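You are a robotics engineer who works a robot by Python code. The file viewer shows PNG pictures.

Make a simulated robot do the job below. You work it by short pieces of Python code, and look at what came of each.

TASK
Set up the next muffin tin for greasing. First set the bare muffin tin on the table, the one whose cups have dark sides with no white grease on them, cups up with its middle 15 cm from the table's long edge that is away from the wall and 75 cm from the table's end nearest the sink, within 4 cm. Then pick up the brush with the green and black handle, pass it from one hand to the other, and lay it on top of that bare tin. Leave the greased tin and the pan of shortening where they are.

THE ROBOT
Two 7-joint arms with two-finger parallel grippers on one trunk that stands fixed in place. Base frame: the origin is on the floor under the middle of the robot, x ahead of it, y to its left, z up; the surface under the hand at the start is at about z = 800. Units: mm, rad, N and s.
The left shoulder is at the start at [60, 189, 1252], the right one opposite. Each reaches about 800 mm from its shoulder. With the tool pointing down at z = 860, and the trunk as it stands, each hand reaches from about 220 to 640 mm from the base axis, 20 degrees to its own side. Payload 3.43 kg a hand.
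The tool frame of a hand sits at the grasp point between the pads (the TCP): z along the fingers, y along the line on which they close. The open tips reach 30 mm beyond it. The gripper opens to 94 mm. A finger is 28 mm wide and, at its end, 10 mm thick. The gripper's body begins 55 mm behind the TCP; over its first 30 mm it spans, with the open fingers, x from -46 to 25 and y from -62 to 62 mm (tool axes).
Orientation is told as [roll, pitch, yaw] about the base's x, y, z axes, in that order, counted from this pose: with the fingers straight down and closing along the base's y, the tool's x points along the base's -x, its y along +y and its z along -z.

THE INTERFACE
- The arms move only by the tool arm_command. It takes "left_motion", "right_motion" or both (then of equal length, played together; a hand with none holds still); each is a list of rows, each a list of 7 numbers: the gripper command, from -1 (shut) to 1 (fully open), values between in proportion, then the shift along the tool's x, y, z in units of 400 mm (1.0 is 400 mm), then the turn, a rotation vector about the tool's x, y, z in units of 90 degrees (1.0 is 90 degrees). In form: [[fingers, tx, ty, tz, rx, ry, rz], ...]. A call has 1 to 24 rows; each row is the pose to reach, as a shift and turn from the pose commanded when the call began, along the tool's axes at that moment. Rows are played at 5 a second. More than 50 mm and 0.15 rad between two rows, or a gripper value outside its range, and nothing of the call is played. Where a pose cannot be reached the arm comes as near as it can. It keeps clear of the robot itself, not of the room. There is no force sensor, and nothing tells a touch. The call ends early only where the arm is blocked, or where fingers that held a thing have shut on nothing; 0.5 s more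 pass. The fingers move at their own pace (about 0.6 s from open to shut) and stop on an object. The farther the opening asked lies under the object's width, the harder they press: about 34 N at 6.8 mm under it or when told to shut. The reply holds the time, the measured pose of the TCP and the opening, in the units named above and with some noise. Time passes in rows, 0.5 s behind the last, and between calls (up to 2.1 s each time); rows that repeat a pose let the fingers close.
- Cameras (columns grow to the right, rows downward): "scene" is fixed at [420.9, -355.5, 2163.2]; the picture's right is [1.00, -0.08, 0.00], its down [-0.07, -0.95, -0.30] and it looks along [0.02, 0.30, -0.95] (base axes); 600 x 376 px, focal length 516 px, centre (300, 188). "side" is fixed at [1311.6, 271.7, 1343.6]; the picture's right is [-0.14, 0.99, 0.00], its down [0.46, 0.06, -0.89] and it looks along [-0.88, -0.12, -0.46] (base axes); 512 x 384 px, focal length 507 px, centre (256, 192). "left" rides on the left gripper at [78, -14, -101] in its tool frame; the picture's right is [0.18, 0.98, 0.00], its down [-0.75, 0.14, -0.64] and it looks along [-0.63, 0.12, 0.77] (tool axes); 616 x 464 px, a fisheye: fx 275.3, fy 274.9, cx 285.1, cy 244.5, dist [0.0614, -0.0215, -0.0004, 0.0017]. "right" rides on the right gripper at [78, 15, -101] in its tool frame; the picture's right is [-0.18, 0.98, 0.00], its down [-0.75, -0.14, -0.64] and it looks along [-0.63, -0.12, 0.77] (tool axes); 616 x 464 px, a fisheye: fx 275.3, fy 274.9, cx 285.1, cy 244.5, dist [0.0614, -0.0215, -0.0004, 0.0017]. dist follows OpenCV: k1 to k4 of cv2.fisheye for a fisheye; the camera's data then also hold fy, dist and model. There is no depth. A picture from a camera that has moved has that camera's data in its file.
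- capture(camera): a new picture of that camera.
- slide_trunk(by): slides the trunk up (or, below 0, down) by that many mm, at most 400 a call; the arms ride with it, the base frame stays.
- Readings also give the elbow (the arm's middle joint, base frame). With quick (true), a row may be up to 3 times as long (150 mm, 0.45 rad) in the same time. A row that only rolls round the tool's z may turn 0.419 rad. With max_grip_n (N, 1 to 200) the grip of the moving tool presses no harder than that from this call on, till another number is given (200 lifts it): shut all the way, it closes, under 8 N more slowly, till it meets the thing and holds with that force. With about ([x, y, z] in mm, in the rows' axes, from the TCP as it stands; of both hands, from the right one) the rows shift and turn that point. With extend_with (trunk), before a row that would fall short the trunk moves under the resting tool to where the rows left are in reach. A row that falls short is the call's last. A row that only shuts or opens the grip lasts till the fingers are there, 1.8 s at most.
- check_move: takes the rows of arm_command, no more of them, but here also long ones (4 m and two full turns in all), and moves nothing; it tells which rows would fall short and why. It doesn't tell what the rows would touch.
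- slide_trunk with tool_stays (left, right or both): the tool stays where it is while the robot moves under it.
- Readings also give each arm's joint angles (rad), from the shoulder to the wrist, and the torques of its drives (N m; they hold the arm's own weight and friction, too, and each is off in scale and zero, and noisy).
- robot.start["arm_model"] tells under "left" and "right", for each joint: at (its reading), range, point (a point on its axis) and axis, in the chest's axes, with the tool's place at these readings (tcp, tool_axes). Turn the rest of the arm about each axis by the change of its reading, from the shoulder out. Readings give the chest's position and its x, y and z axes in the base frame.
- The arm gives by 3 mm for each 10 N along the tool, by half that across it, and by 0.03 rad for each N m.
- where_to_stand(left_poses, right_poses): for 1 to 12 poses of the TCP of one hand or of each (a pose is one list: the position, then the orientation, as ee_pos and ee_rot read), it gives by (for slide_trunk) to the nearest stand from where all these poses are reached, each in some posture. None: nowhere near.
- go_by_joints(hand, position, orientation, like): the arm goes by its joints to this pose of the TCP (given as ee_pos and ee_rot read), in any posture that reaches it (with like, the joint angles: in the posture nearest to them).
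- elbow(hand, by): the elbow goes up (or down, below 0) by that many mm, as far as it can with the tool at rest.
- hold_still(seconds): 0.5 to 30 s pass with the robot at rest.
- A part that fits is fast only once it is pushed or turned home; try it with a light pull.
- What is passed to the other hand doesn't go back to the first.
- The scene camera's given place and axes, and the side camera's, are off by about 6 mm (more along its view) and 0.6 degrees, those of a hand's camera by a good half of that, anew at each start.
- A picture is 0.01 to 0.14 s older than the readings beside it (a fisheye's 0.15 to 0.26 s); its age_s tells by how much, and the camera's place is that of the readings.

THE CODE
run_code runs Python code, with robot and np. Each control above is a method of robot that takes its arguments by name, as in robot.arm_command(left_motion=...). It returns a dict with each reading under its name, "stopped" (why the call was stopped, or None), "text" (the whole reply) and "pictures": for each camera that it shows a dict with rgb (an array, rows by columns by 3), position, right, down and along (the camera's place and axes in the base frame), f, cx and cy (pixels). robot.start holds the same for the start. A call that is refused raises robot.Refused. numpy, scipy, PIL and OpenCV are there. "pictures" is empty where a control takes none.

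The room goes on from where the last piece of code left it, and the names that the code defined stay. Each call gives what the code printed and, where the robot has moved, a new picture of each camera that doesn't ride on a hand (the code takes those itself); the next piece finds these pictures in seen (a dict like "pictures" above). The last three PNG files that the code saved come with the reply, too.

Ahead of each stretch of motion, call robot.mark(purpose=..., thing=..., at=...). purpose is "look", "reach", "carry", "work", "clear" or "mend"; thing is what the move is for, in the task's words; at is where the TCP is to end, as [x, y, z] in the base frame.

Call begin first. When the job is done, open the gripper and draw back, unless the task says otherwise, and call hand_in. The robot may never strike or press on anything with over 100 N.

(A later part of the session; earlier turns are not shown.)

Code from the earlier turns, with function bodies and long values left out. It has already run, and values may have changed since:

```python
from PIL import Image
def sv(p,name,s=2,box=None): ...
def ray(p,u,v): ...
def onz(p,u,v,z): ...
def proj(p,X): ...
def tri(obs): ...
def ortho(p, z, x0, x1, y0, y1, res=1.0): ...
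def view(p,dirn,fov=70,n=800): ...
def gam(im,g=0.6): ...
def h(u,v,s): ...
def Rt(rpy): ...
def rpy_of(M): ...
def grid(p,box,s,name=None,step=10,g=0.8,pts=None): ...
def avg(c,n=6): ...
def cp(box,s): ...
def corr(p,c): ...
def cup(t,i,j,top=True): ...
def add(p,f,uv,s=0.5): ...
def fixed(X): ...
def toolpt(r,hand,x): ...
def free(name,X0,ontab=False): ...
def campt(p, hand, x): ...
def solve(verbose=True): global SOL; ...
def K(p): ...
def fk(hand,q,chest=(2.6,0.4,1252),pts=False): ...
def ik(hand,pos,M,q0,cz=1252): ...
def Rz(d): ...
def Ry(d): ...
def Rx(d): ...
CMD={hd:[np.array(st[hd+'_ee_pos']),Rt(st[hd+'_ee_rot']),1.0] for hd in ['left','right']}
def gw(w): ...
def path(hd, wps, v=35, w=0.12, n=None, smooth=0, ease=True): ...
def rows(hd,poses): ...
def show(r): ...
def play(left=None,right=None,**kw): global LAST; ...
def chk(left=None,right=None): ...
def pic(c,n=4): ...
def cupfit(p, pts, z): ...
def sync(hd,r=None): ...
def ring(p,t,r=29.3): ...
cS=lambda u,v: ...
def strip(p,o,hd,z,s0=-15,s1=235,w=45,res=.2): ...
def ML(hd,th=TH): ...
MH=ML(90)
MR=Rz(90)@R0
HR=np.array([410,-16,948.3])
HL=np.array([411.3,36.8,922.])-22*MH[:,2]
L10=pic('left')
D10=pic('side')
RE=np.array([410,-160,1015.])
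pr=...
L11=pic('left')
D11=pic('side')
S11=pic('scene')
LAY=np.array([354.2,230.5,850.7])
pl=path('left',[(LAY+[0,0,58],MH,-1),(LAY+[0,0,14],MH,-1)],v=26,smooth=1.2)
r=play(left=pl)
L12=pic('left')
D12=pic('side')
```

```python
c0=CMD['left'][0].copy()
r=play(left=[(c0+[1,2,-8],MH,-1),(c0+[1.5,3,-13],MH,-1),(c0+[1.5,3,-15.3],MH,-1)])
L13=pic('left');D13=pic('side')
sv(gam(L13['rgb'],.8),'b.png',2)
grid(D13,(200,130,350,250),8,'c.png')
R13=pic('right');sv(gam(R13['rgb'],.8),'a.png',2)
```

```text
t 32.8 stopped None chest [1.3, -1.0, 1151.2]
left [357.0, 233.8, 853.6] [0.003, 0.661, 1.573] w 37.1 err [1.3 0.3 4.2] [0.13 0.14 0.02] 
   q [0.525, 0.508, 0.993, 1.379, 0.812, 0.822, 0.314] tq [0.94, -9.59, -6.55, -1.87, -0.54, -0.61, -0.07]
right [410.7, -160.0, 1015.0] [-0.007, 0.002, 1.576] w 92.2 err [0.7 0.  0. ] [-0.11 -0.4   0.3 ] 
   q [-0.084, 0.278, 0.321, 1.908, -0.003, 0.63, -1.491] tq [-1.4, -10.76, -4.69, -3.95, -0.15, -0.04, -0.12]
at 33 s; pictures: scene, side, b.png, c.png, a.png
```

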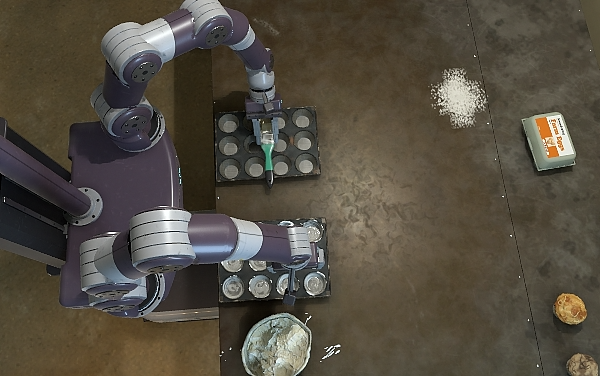

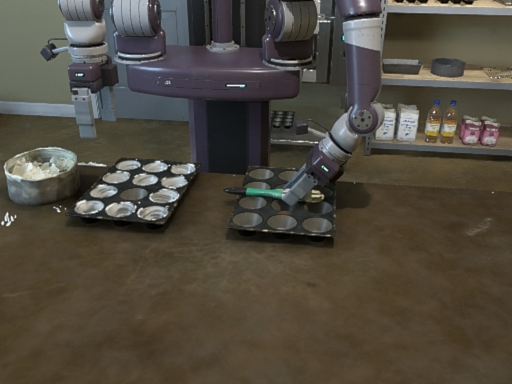

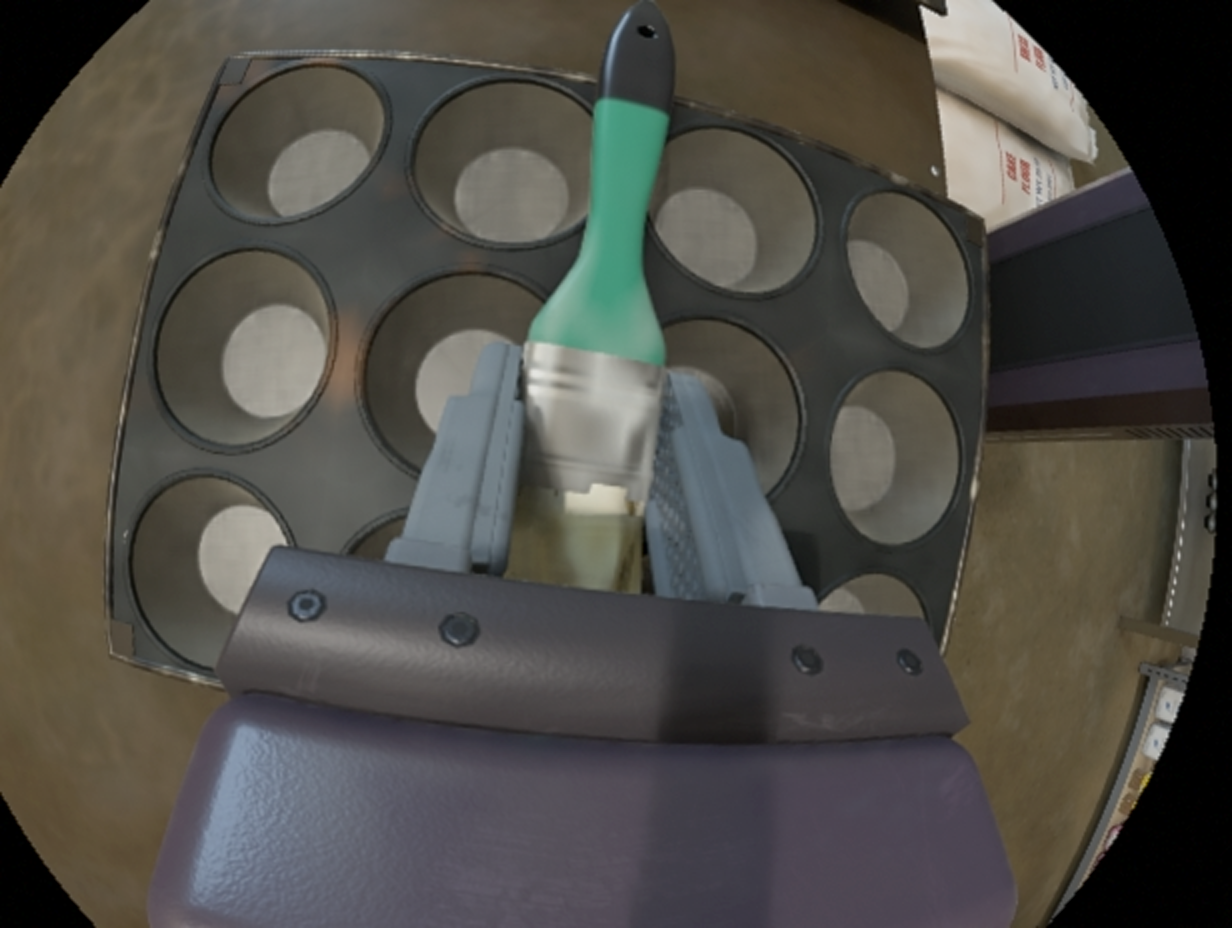

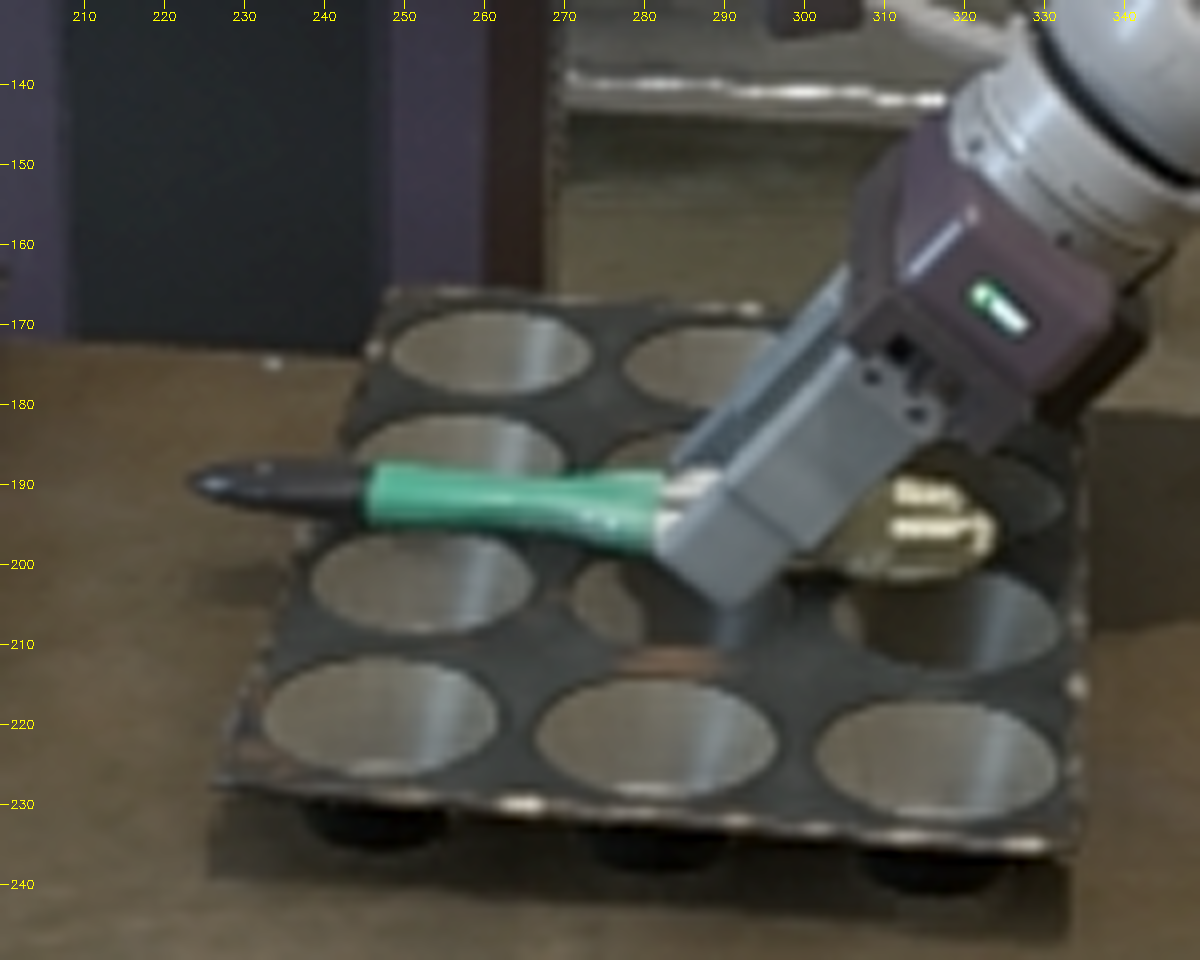

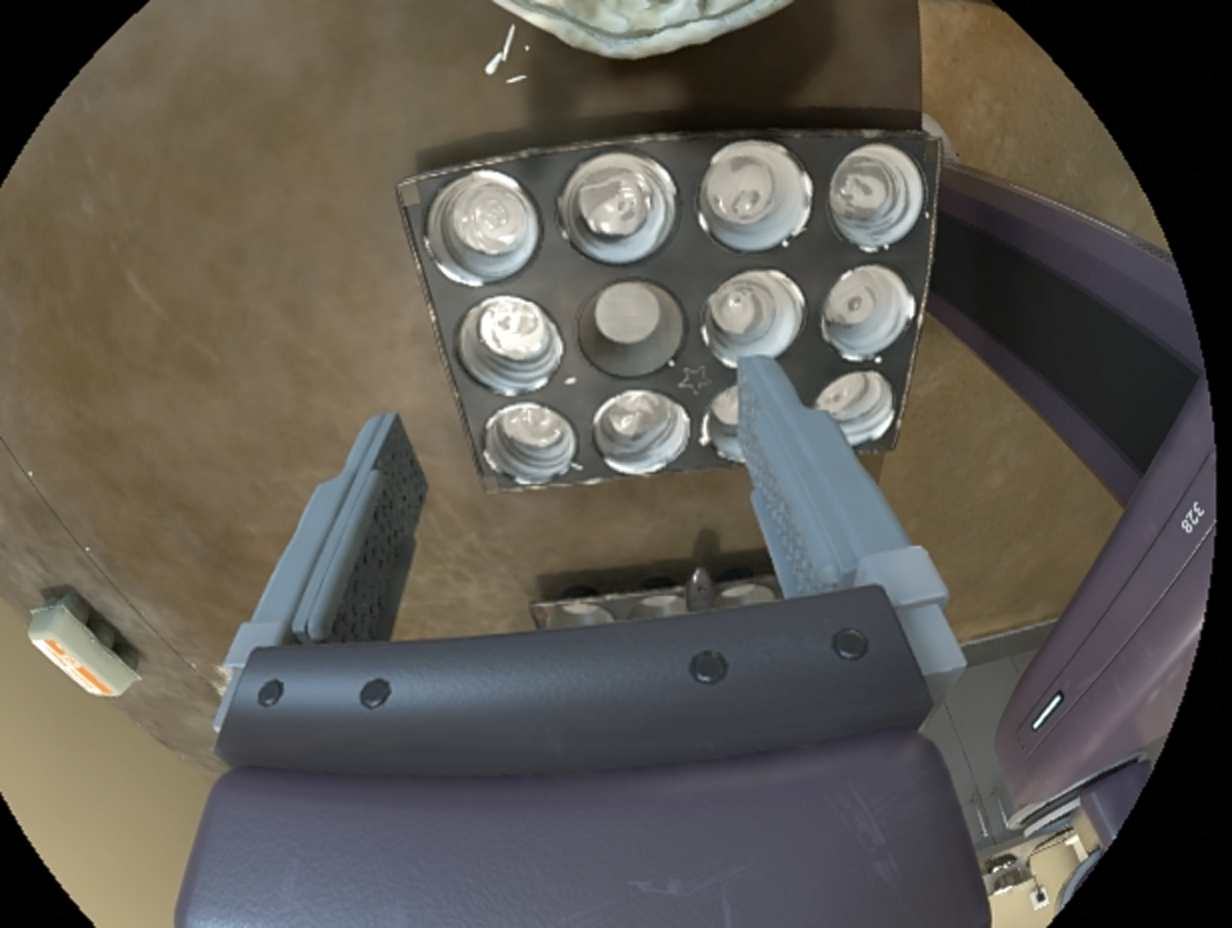

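```python
c1=CMD['left'][0]+[0,0,2.5]
LE=np.array([375,290,995.])
pl=[(c1,MH,gw(54)),(c1+[0,0,1],MH,gw(54))]
keep=CMD['left'];CMD['left']=list(pl[-1])
pl+=path('left',[(c1+[0,2,38],MH,gw(58)),(LE,ML(90,25),1)],v=28,smooth=.5)
CMD['left']=keep
chk(left=pl)
robot.mark(purpose='clear',thing='brush with the green and black handle',at=LE.tolist())
r=play(left=pl[:2])
if r['left_width']>48:
    r=play(left=pl[2:])
L14=pic('left');D14=pic('side');S14=pic('scene')
sv(gam(L14['rgb'],.8),'b.png',2)
grid(D14,(200,130,350,250),8,'c.png')
grid(S14,(195,90,335,200),8,'a.png',pts=ring(S14,'tin2'))
```

```text
every row is in reach
t 33.5 stopped None chest [0.4, 0.4, 1152.2]
left [354.9, 233.7, 855.2] [0.007, 0.66, 1.575] w 53.9 err [-0.8  0.2  2.3] [ 0.18  0.32 -0.01] 
   q [0.525, 0.499, 0.993, 1.388, 0.812, 0.822, 0.319] tq [0.58, -12.8, -8.73, -2.57, 0.18, 0.65, -0.03]
right [411.9, -160.2, 1013.9] [-0.006, 0.002, 1.58] w 92.2 err [ 1.9 -0.2 -1.1] [-0.11 -0.34  0.53] 
   q [-0.084, 0.274, 0.321, 1.909, -0.003, 0.63, -1.492] tq [-1.32, -11.19, -4.62, -3.58, -0.16, -0.1, -0.12]
t 35.5 stopped None chest [0.1, 0.2, 1151.9]
left [375.2, 290.4, 995.6] [-0.001, 0.434, 1.574] w 92.4 err [0.2 0.4 0.6] [ 0.13 -0.05  0.21] 
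   q [0.541, 0.197, 0.703, 1.609, 0.471, 0.92, 0.691] tq [0.54, -10.77, -10.28, -5.18, 0.23, 0.41, 0.03]
right [412.0, -160.3, 1013.8] [-0.006, 0.002, 1.58] w 92.2 err [ 2.  -0.3 -1.2] [-0.11 -0.34  0.53] 
   q [-0.084, 0.26, 0.353, 1.888, -0.003, 0.634, -1.492] tq [-1.41, -11.17, -4.74, -3.52, -0.18, -0.07, -0.13]
at 35 s; pictures: scene, side, b.png, c.png, a.png
```

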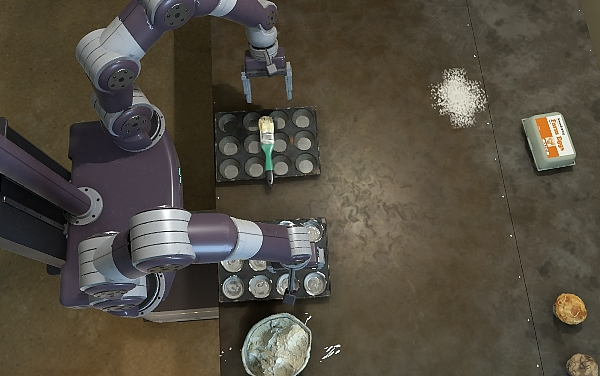

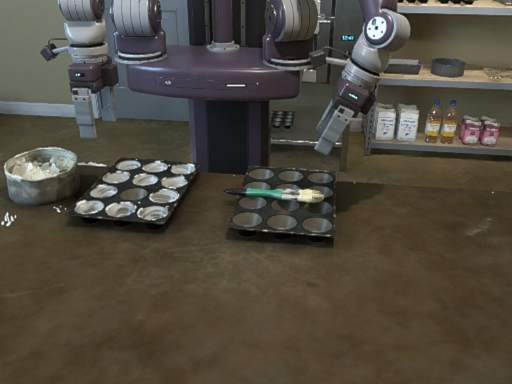

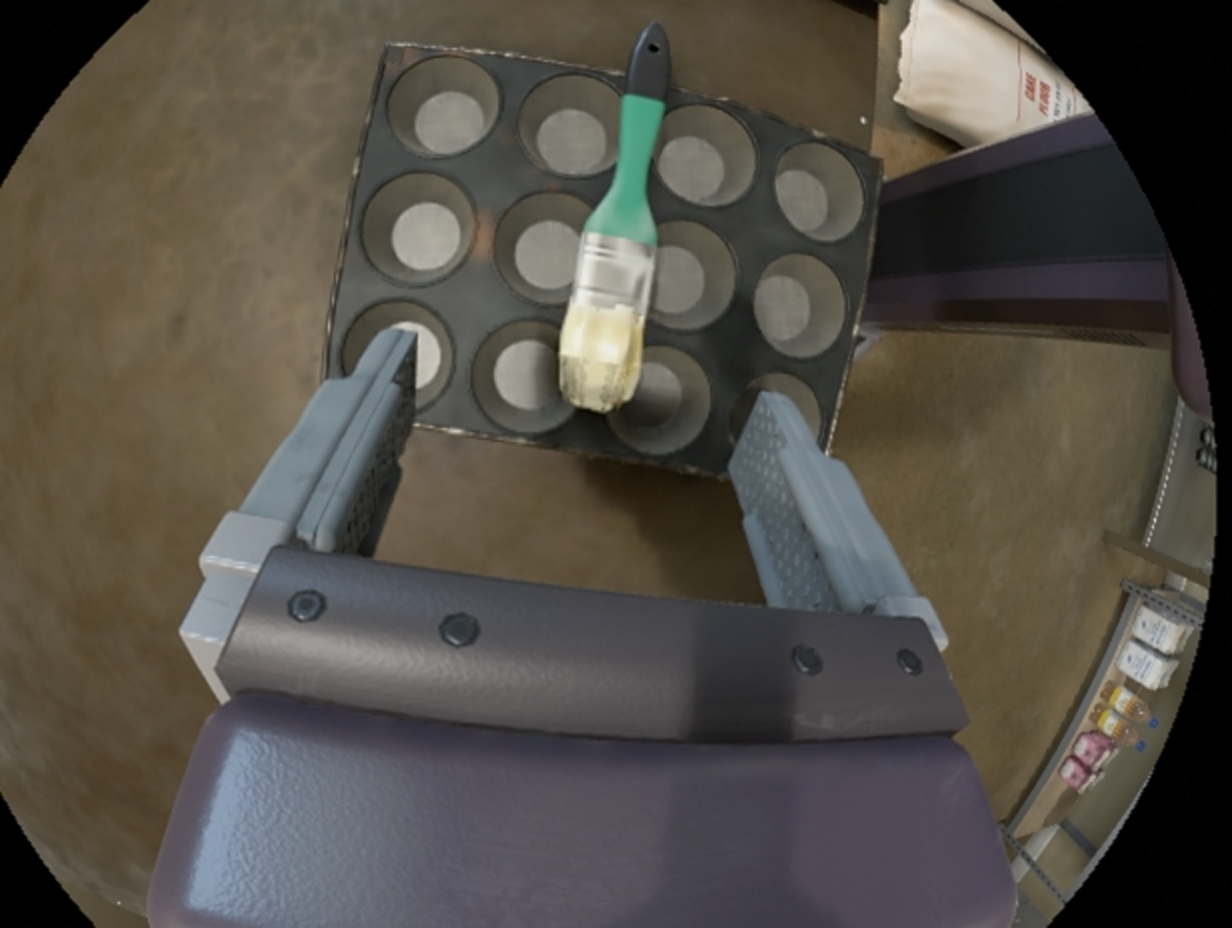

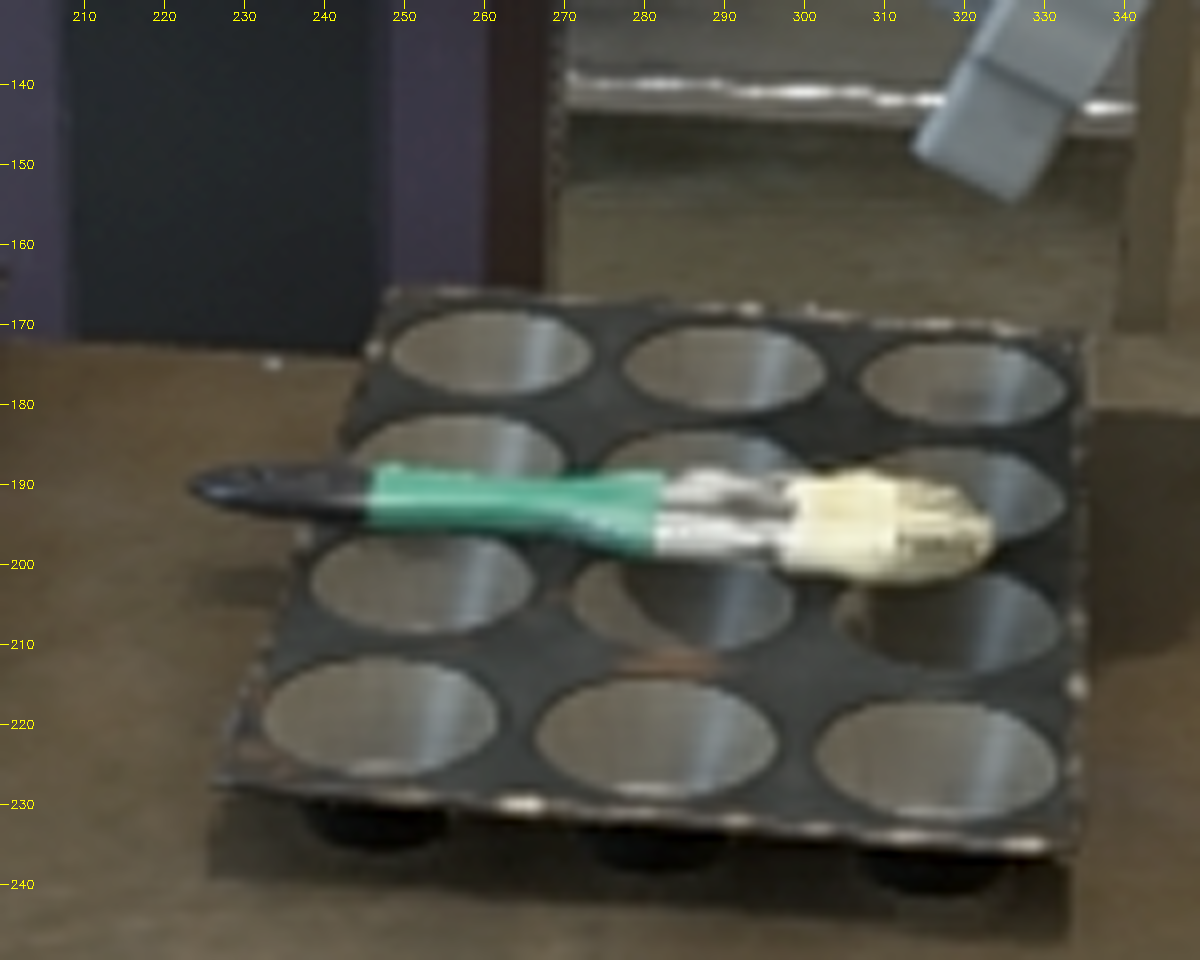

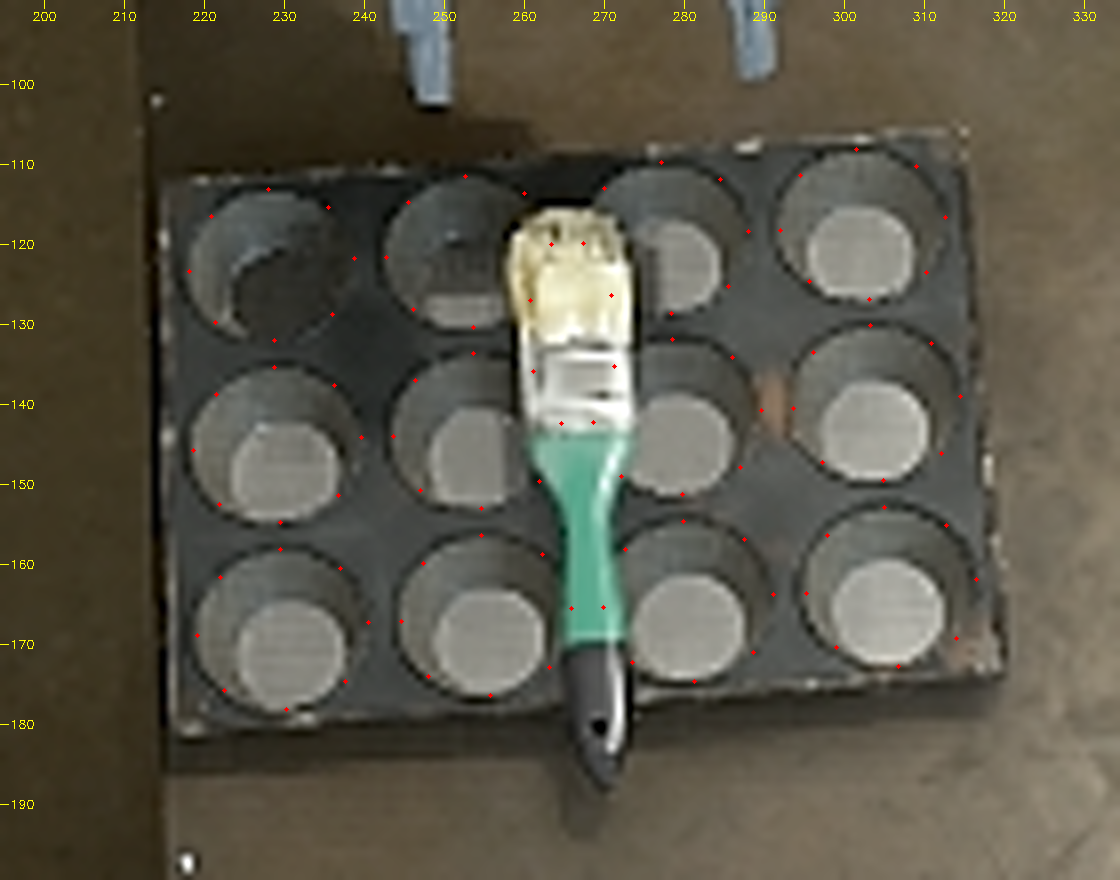

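Request:
hand_in()

```text
Handed in.
```

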